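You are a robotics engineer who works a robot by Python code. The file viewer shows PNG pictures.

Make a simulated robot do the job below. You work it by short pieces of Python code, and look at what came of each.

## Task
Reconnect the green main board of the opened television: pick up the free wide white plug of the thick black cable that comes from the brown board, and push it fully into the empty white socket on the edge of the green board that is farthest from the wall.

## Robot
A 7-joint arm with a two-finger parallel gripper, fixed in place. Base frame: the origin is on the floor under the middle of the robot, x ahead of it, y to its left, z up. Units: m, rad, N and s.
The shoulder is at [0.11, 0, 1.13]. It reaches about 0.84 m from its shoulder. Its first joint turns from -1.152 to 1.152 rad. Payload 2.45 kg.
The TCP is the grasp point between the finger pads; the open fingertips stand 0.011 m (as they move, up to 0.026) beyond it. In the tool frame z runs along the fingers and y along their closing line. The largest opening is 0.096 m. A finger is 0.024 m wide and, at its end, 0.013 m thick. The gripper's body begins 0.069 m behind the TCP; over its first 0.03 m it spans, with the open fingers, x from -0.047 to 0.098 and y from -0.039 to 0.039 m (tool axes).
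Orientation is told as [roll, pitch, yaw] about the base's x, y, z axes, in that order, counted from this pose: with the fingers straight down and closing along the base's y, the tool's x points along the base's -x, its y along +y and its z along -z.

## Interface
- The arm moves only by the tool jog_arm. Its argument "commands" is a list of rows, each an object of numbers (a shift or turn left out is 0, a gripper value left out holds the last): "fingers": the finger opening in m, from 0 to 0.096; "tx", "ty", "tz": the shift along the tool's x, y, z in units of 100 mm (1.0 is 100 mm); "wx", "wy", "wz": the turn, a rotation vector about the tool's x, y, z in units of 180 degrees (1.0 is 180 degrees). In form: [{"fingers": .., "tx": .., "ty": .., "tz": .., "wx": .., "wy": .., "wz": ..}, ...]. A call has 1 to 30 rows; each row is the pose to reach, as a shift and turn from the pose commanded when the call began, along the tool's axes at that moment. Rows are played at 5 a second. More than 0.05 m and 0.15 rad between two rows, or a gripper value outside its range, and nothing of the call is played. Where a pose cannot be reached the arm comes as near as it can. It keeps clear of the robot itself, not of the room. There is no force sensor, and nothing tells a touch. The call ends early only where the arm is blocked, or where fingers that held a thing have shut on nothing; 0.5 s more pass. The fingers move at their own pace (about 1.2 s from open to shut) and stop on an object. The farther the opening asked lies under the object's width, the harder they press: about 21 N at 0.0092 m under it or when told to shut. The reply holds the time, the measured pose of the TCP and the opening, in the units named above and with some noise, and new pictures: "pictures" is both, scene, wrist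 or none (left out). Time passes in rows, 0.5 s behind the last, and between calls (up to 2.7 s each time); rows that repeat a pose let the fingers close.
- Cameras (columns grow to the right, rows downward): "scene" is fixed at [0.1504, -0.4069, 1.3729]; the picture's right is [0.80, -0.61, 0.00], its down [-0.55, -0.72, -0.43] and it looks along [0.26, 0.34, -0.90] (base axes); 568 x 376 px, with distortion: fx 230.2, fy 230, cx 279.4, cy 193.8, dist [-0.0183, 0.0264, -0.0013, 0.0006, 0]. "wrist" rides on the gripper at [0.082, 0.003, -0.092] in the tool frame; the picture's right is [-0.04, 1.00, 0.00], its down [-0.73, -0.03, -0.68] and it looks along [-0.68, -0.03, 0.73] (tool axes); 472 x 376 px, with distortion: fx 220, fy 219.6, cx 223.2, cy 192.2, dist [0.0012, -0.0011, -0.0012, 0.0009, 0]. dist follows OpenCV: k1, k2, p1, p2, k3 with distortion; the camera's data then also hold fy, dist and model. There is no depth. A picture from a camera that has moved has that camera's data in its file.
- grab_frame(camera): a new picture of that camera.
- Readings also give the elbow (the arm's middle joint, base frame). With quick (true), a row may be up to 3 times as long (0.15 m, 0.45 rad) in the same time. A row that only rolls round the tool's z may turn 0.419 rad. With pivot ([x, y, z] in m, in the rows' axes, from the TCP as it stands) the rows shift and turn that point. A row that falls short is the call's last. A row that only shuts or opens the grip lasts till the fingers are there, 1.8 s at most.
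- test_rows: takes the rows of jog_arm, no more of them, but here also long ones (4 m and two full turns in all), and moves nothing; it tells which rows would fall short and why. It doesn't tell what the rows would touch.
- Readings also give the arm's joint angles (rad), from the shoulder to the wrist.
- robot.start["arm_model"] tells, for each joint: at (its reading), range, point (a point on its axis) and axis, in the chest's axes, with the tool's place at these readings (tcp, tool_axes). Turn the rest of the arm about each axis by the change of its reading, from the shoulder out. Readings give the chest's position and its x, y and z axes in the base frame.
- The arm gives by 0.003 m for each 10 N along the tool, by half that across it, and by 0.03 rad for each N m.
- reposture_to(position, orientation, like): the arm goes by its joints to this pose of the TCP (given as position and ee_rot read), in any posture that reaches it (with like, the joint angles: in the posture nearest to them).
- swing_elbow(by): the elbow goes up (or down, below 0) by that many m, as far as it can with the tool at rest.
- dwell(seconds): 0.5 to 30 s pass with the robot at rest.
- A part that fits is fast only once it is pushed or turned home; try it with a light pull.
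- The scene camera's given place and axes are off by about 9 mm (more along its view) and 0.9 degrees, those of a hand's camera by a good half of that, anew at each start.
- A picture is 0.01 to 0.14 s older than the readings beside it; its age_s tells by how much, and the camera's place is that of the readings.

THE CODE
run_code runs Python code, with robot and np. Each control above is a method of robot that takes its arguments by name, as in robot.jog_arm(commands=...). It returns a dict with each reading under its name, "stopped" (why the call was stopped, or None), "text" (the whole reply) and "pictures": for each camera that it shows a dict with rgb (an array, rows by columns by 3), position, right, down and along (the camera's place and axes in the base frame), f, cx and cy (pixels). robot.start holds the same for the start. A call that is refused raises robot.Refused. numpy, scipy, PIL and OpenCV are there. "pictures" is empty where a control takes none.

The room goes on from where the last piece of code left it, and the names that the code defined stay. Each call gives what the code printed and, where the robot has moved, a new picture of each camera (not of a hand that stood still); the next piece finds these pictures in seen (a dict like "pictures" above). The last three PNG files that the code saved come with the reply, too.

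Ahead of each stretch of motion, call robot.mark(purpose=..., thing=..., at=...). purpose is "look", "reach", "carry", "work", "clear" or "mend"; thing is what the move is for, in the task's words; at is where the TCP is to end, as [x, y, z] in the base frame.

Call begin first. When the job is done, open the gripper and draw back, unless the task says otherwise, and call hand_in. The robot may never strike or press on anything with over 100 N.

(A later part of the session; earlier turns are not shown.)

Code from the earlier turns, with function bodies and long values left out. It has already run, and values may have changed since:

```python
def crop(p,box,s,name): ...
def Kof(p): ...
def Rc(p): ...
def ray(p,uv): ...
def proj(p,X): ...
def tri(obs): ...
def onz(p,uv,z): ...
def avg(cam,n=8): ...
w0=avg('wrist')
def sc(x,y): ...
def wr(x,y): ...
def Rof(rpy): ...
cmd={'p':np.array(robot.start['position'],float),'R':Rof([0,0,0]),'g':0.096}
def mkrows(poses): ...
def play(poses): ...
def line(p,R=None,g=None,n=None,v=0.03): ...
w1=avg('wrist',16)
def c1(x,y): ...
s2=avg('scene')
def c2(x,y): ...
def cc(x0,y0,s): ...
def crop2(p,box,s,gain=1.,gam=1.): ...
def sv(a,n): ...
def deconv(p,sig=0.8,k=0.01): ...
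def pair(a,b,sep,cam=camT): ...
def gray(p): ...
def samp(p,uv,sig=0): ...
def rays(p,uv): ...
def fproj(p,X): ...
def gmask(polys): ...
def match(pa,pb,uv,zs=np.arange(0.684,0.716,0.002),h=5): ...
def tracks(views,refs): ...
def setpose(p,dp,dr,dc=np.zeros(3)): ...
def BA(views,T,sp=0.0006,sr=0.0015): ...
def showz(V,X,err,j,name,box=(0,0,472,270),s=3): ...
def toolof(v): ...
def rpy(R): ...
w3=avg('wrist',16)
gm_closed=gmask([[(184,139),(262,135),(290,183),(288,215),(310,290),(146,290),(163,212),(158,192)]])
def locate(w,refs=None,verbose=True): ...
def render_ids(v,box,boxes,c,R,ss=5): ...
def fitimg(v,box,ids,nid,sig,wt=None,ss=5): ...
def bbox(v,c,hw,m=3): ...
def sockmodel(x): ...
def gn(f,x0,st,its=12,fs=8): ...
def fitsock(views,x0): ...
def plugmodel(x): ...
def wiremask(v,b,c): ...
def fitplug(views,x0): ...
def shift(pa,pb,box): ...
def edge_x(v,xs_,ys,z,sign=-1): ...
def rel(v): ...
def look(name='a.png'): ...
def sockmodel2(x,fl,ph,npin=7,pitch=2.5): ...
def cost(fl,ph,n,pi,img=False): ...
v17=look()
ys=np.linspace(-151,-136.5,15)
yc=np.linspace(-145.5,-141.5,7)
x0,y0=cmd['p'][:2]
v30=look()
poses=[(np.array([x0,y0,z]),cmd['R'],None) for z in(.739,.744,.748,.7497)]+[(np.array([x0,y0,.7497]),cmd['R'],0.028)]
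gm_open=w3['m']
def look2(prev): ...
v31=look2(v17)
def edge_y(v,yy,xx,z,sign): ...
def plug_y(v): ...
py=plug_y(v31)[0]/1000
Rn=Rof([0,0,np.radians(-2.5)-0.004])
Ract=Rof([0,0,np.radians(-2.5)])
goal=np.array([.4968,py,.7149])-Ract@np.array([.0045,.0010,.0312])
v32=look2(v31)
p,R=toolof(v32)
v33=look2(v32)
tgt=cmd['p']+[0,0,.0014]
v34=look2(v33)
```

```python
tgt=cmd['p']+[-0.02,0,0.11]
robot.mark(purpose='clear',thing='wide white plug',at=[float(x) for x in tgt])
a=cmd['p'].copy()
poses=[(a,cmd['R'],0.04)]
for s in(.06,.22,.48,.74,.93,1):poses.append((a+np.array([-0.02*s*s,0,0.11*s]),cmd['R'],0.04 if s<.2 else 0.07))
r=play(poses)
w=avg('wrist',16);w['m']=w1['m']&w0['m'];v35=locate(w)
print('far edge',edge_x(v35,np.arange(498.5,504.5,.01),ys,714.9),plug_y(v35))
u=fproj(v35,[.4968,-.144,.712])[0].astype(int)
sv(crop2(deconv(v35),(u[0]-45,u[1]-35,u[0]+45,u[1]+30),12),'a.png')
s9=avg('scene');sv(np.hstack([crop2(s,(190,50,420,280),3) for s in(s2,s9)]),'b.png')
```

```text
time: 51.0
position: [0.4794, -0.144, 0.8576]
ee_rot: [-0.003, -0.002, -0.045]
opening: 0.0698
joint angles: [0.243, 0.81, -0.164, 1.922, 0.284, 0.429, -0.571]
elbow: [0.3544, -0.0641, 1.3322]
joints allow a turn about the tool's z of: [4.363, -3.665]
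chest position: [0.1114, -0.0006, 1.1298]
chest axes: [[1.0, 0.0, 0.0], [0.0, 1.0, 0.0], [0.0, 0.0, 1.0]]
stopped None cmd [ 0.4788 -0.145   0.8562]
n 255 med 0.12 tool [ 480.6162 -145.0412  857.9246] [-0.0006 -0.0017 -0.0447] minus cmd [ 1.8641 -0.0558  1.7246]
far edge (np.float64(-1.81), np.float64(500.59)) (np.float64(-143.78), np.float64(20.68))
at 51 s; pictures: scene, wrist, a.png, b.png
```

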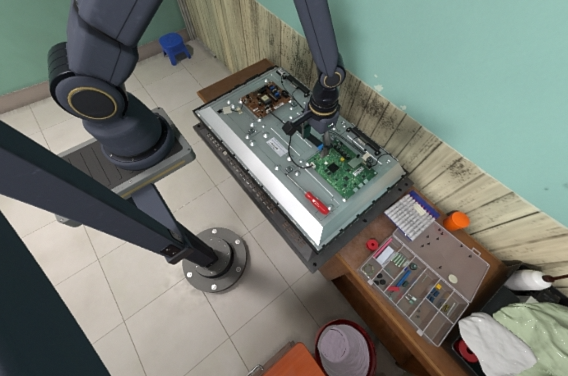

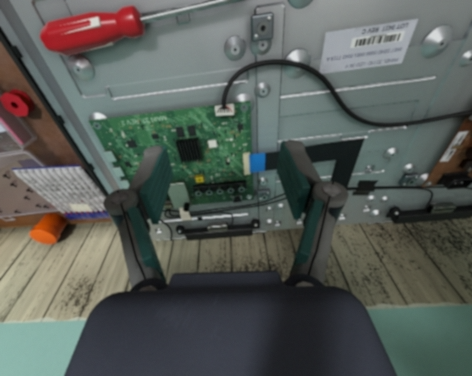

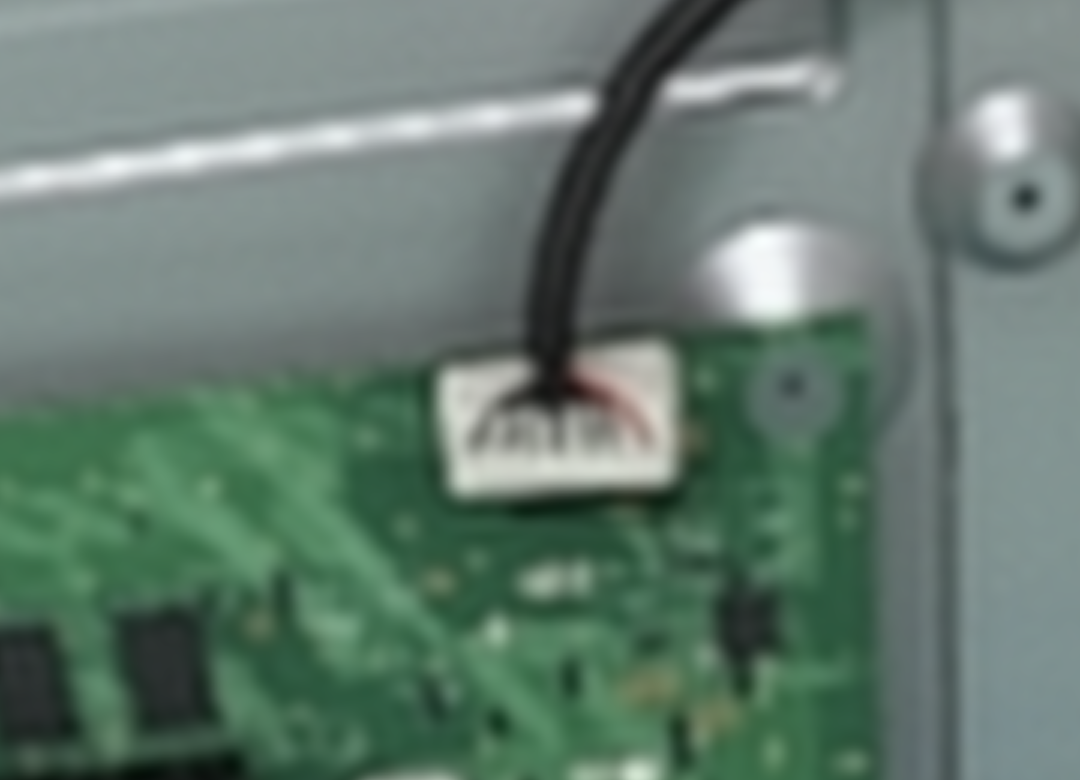

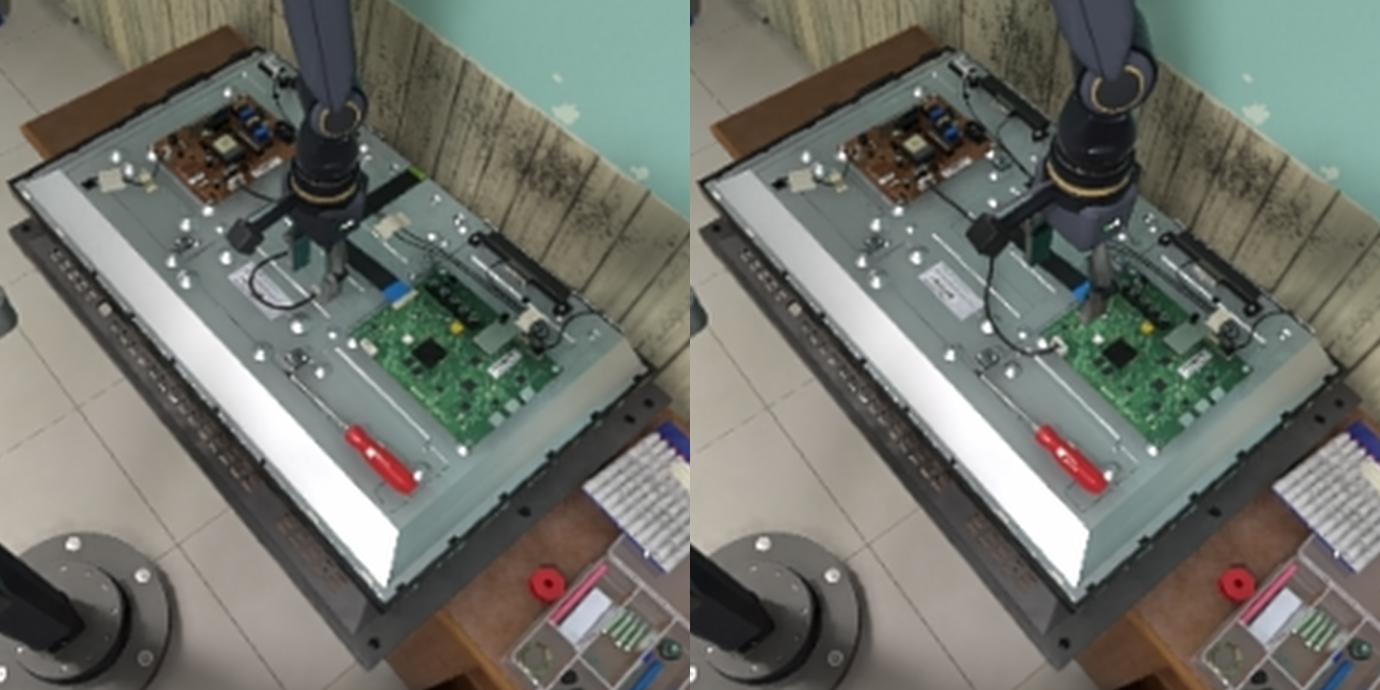

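Request:
hand_in()

```text
Handed in.
```

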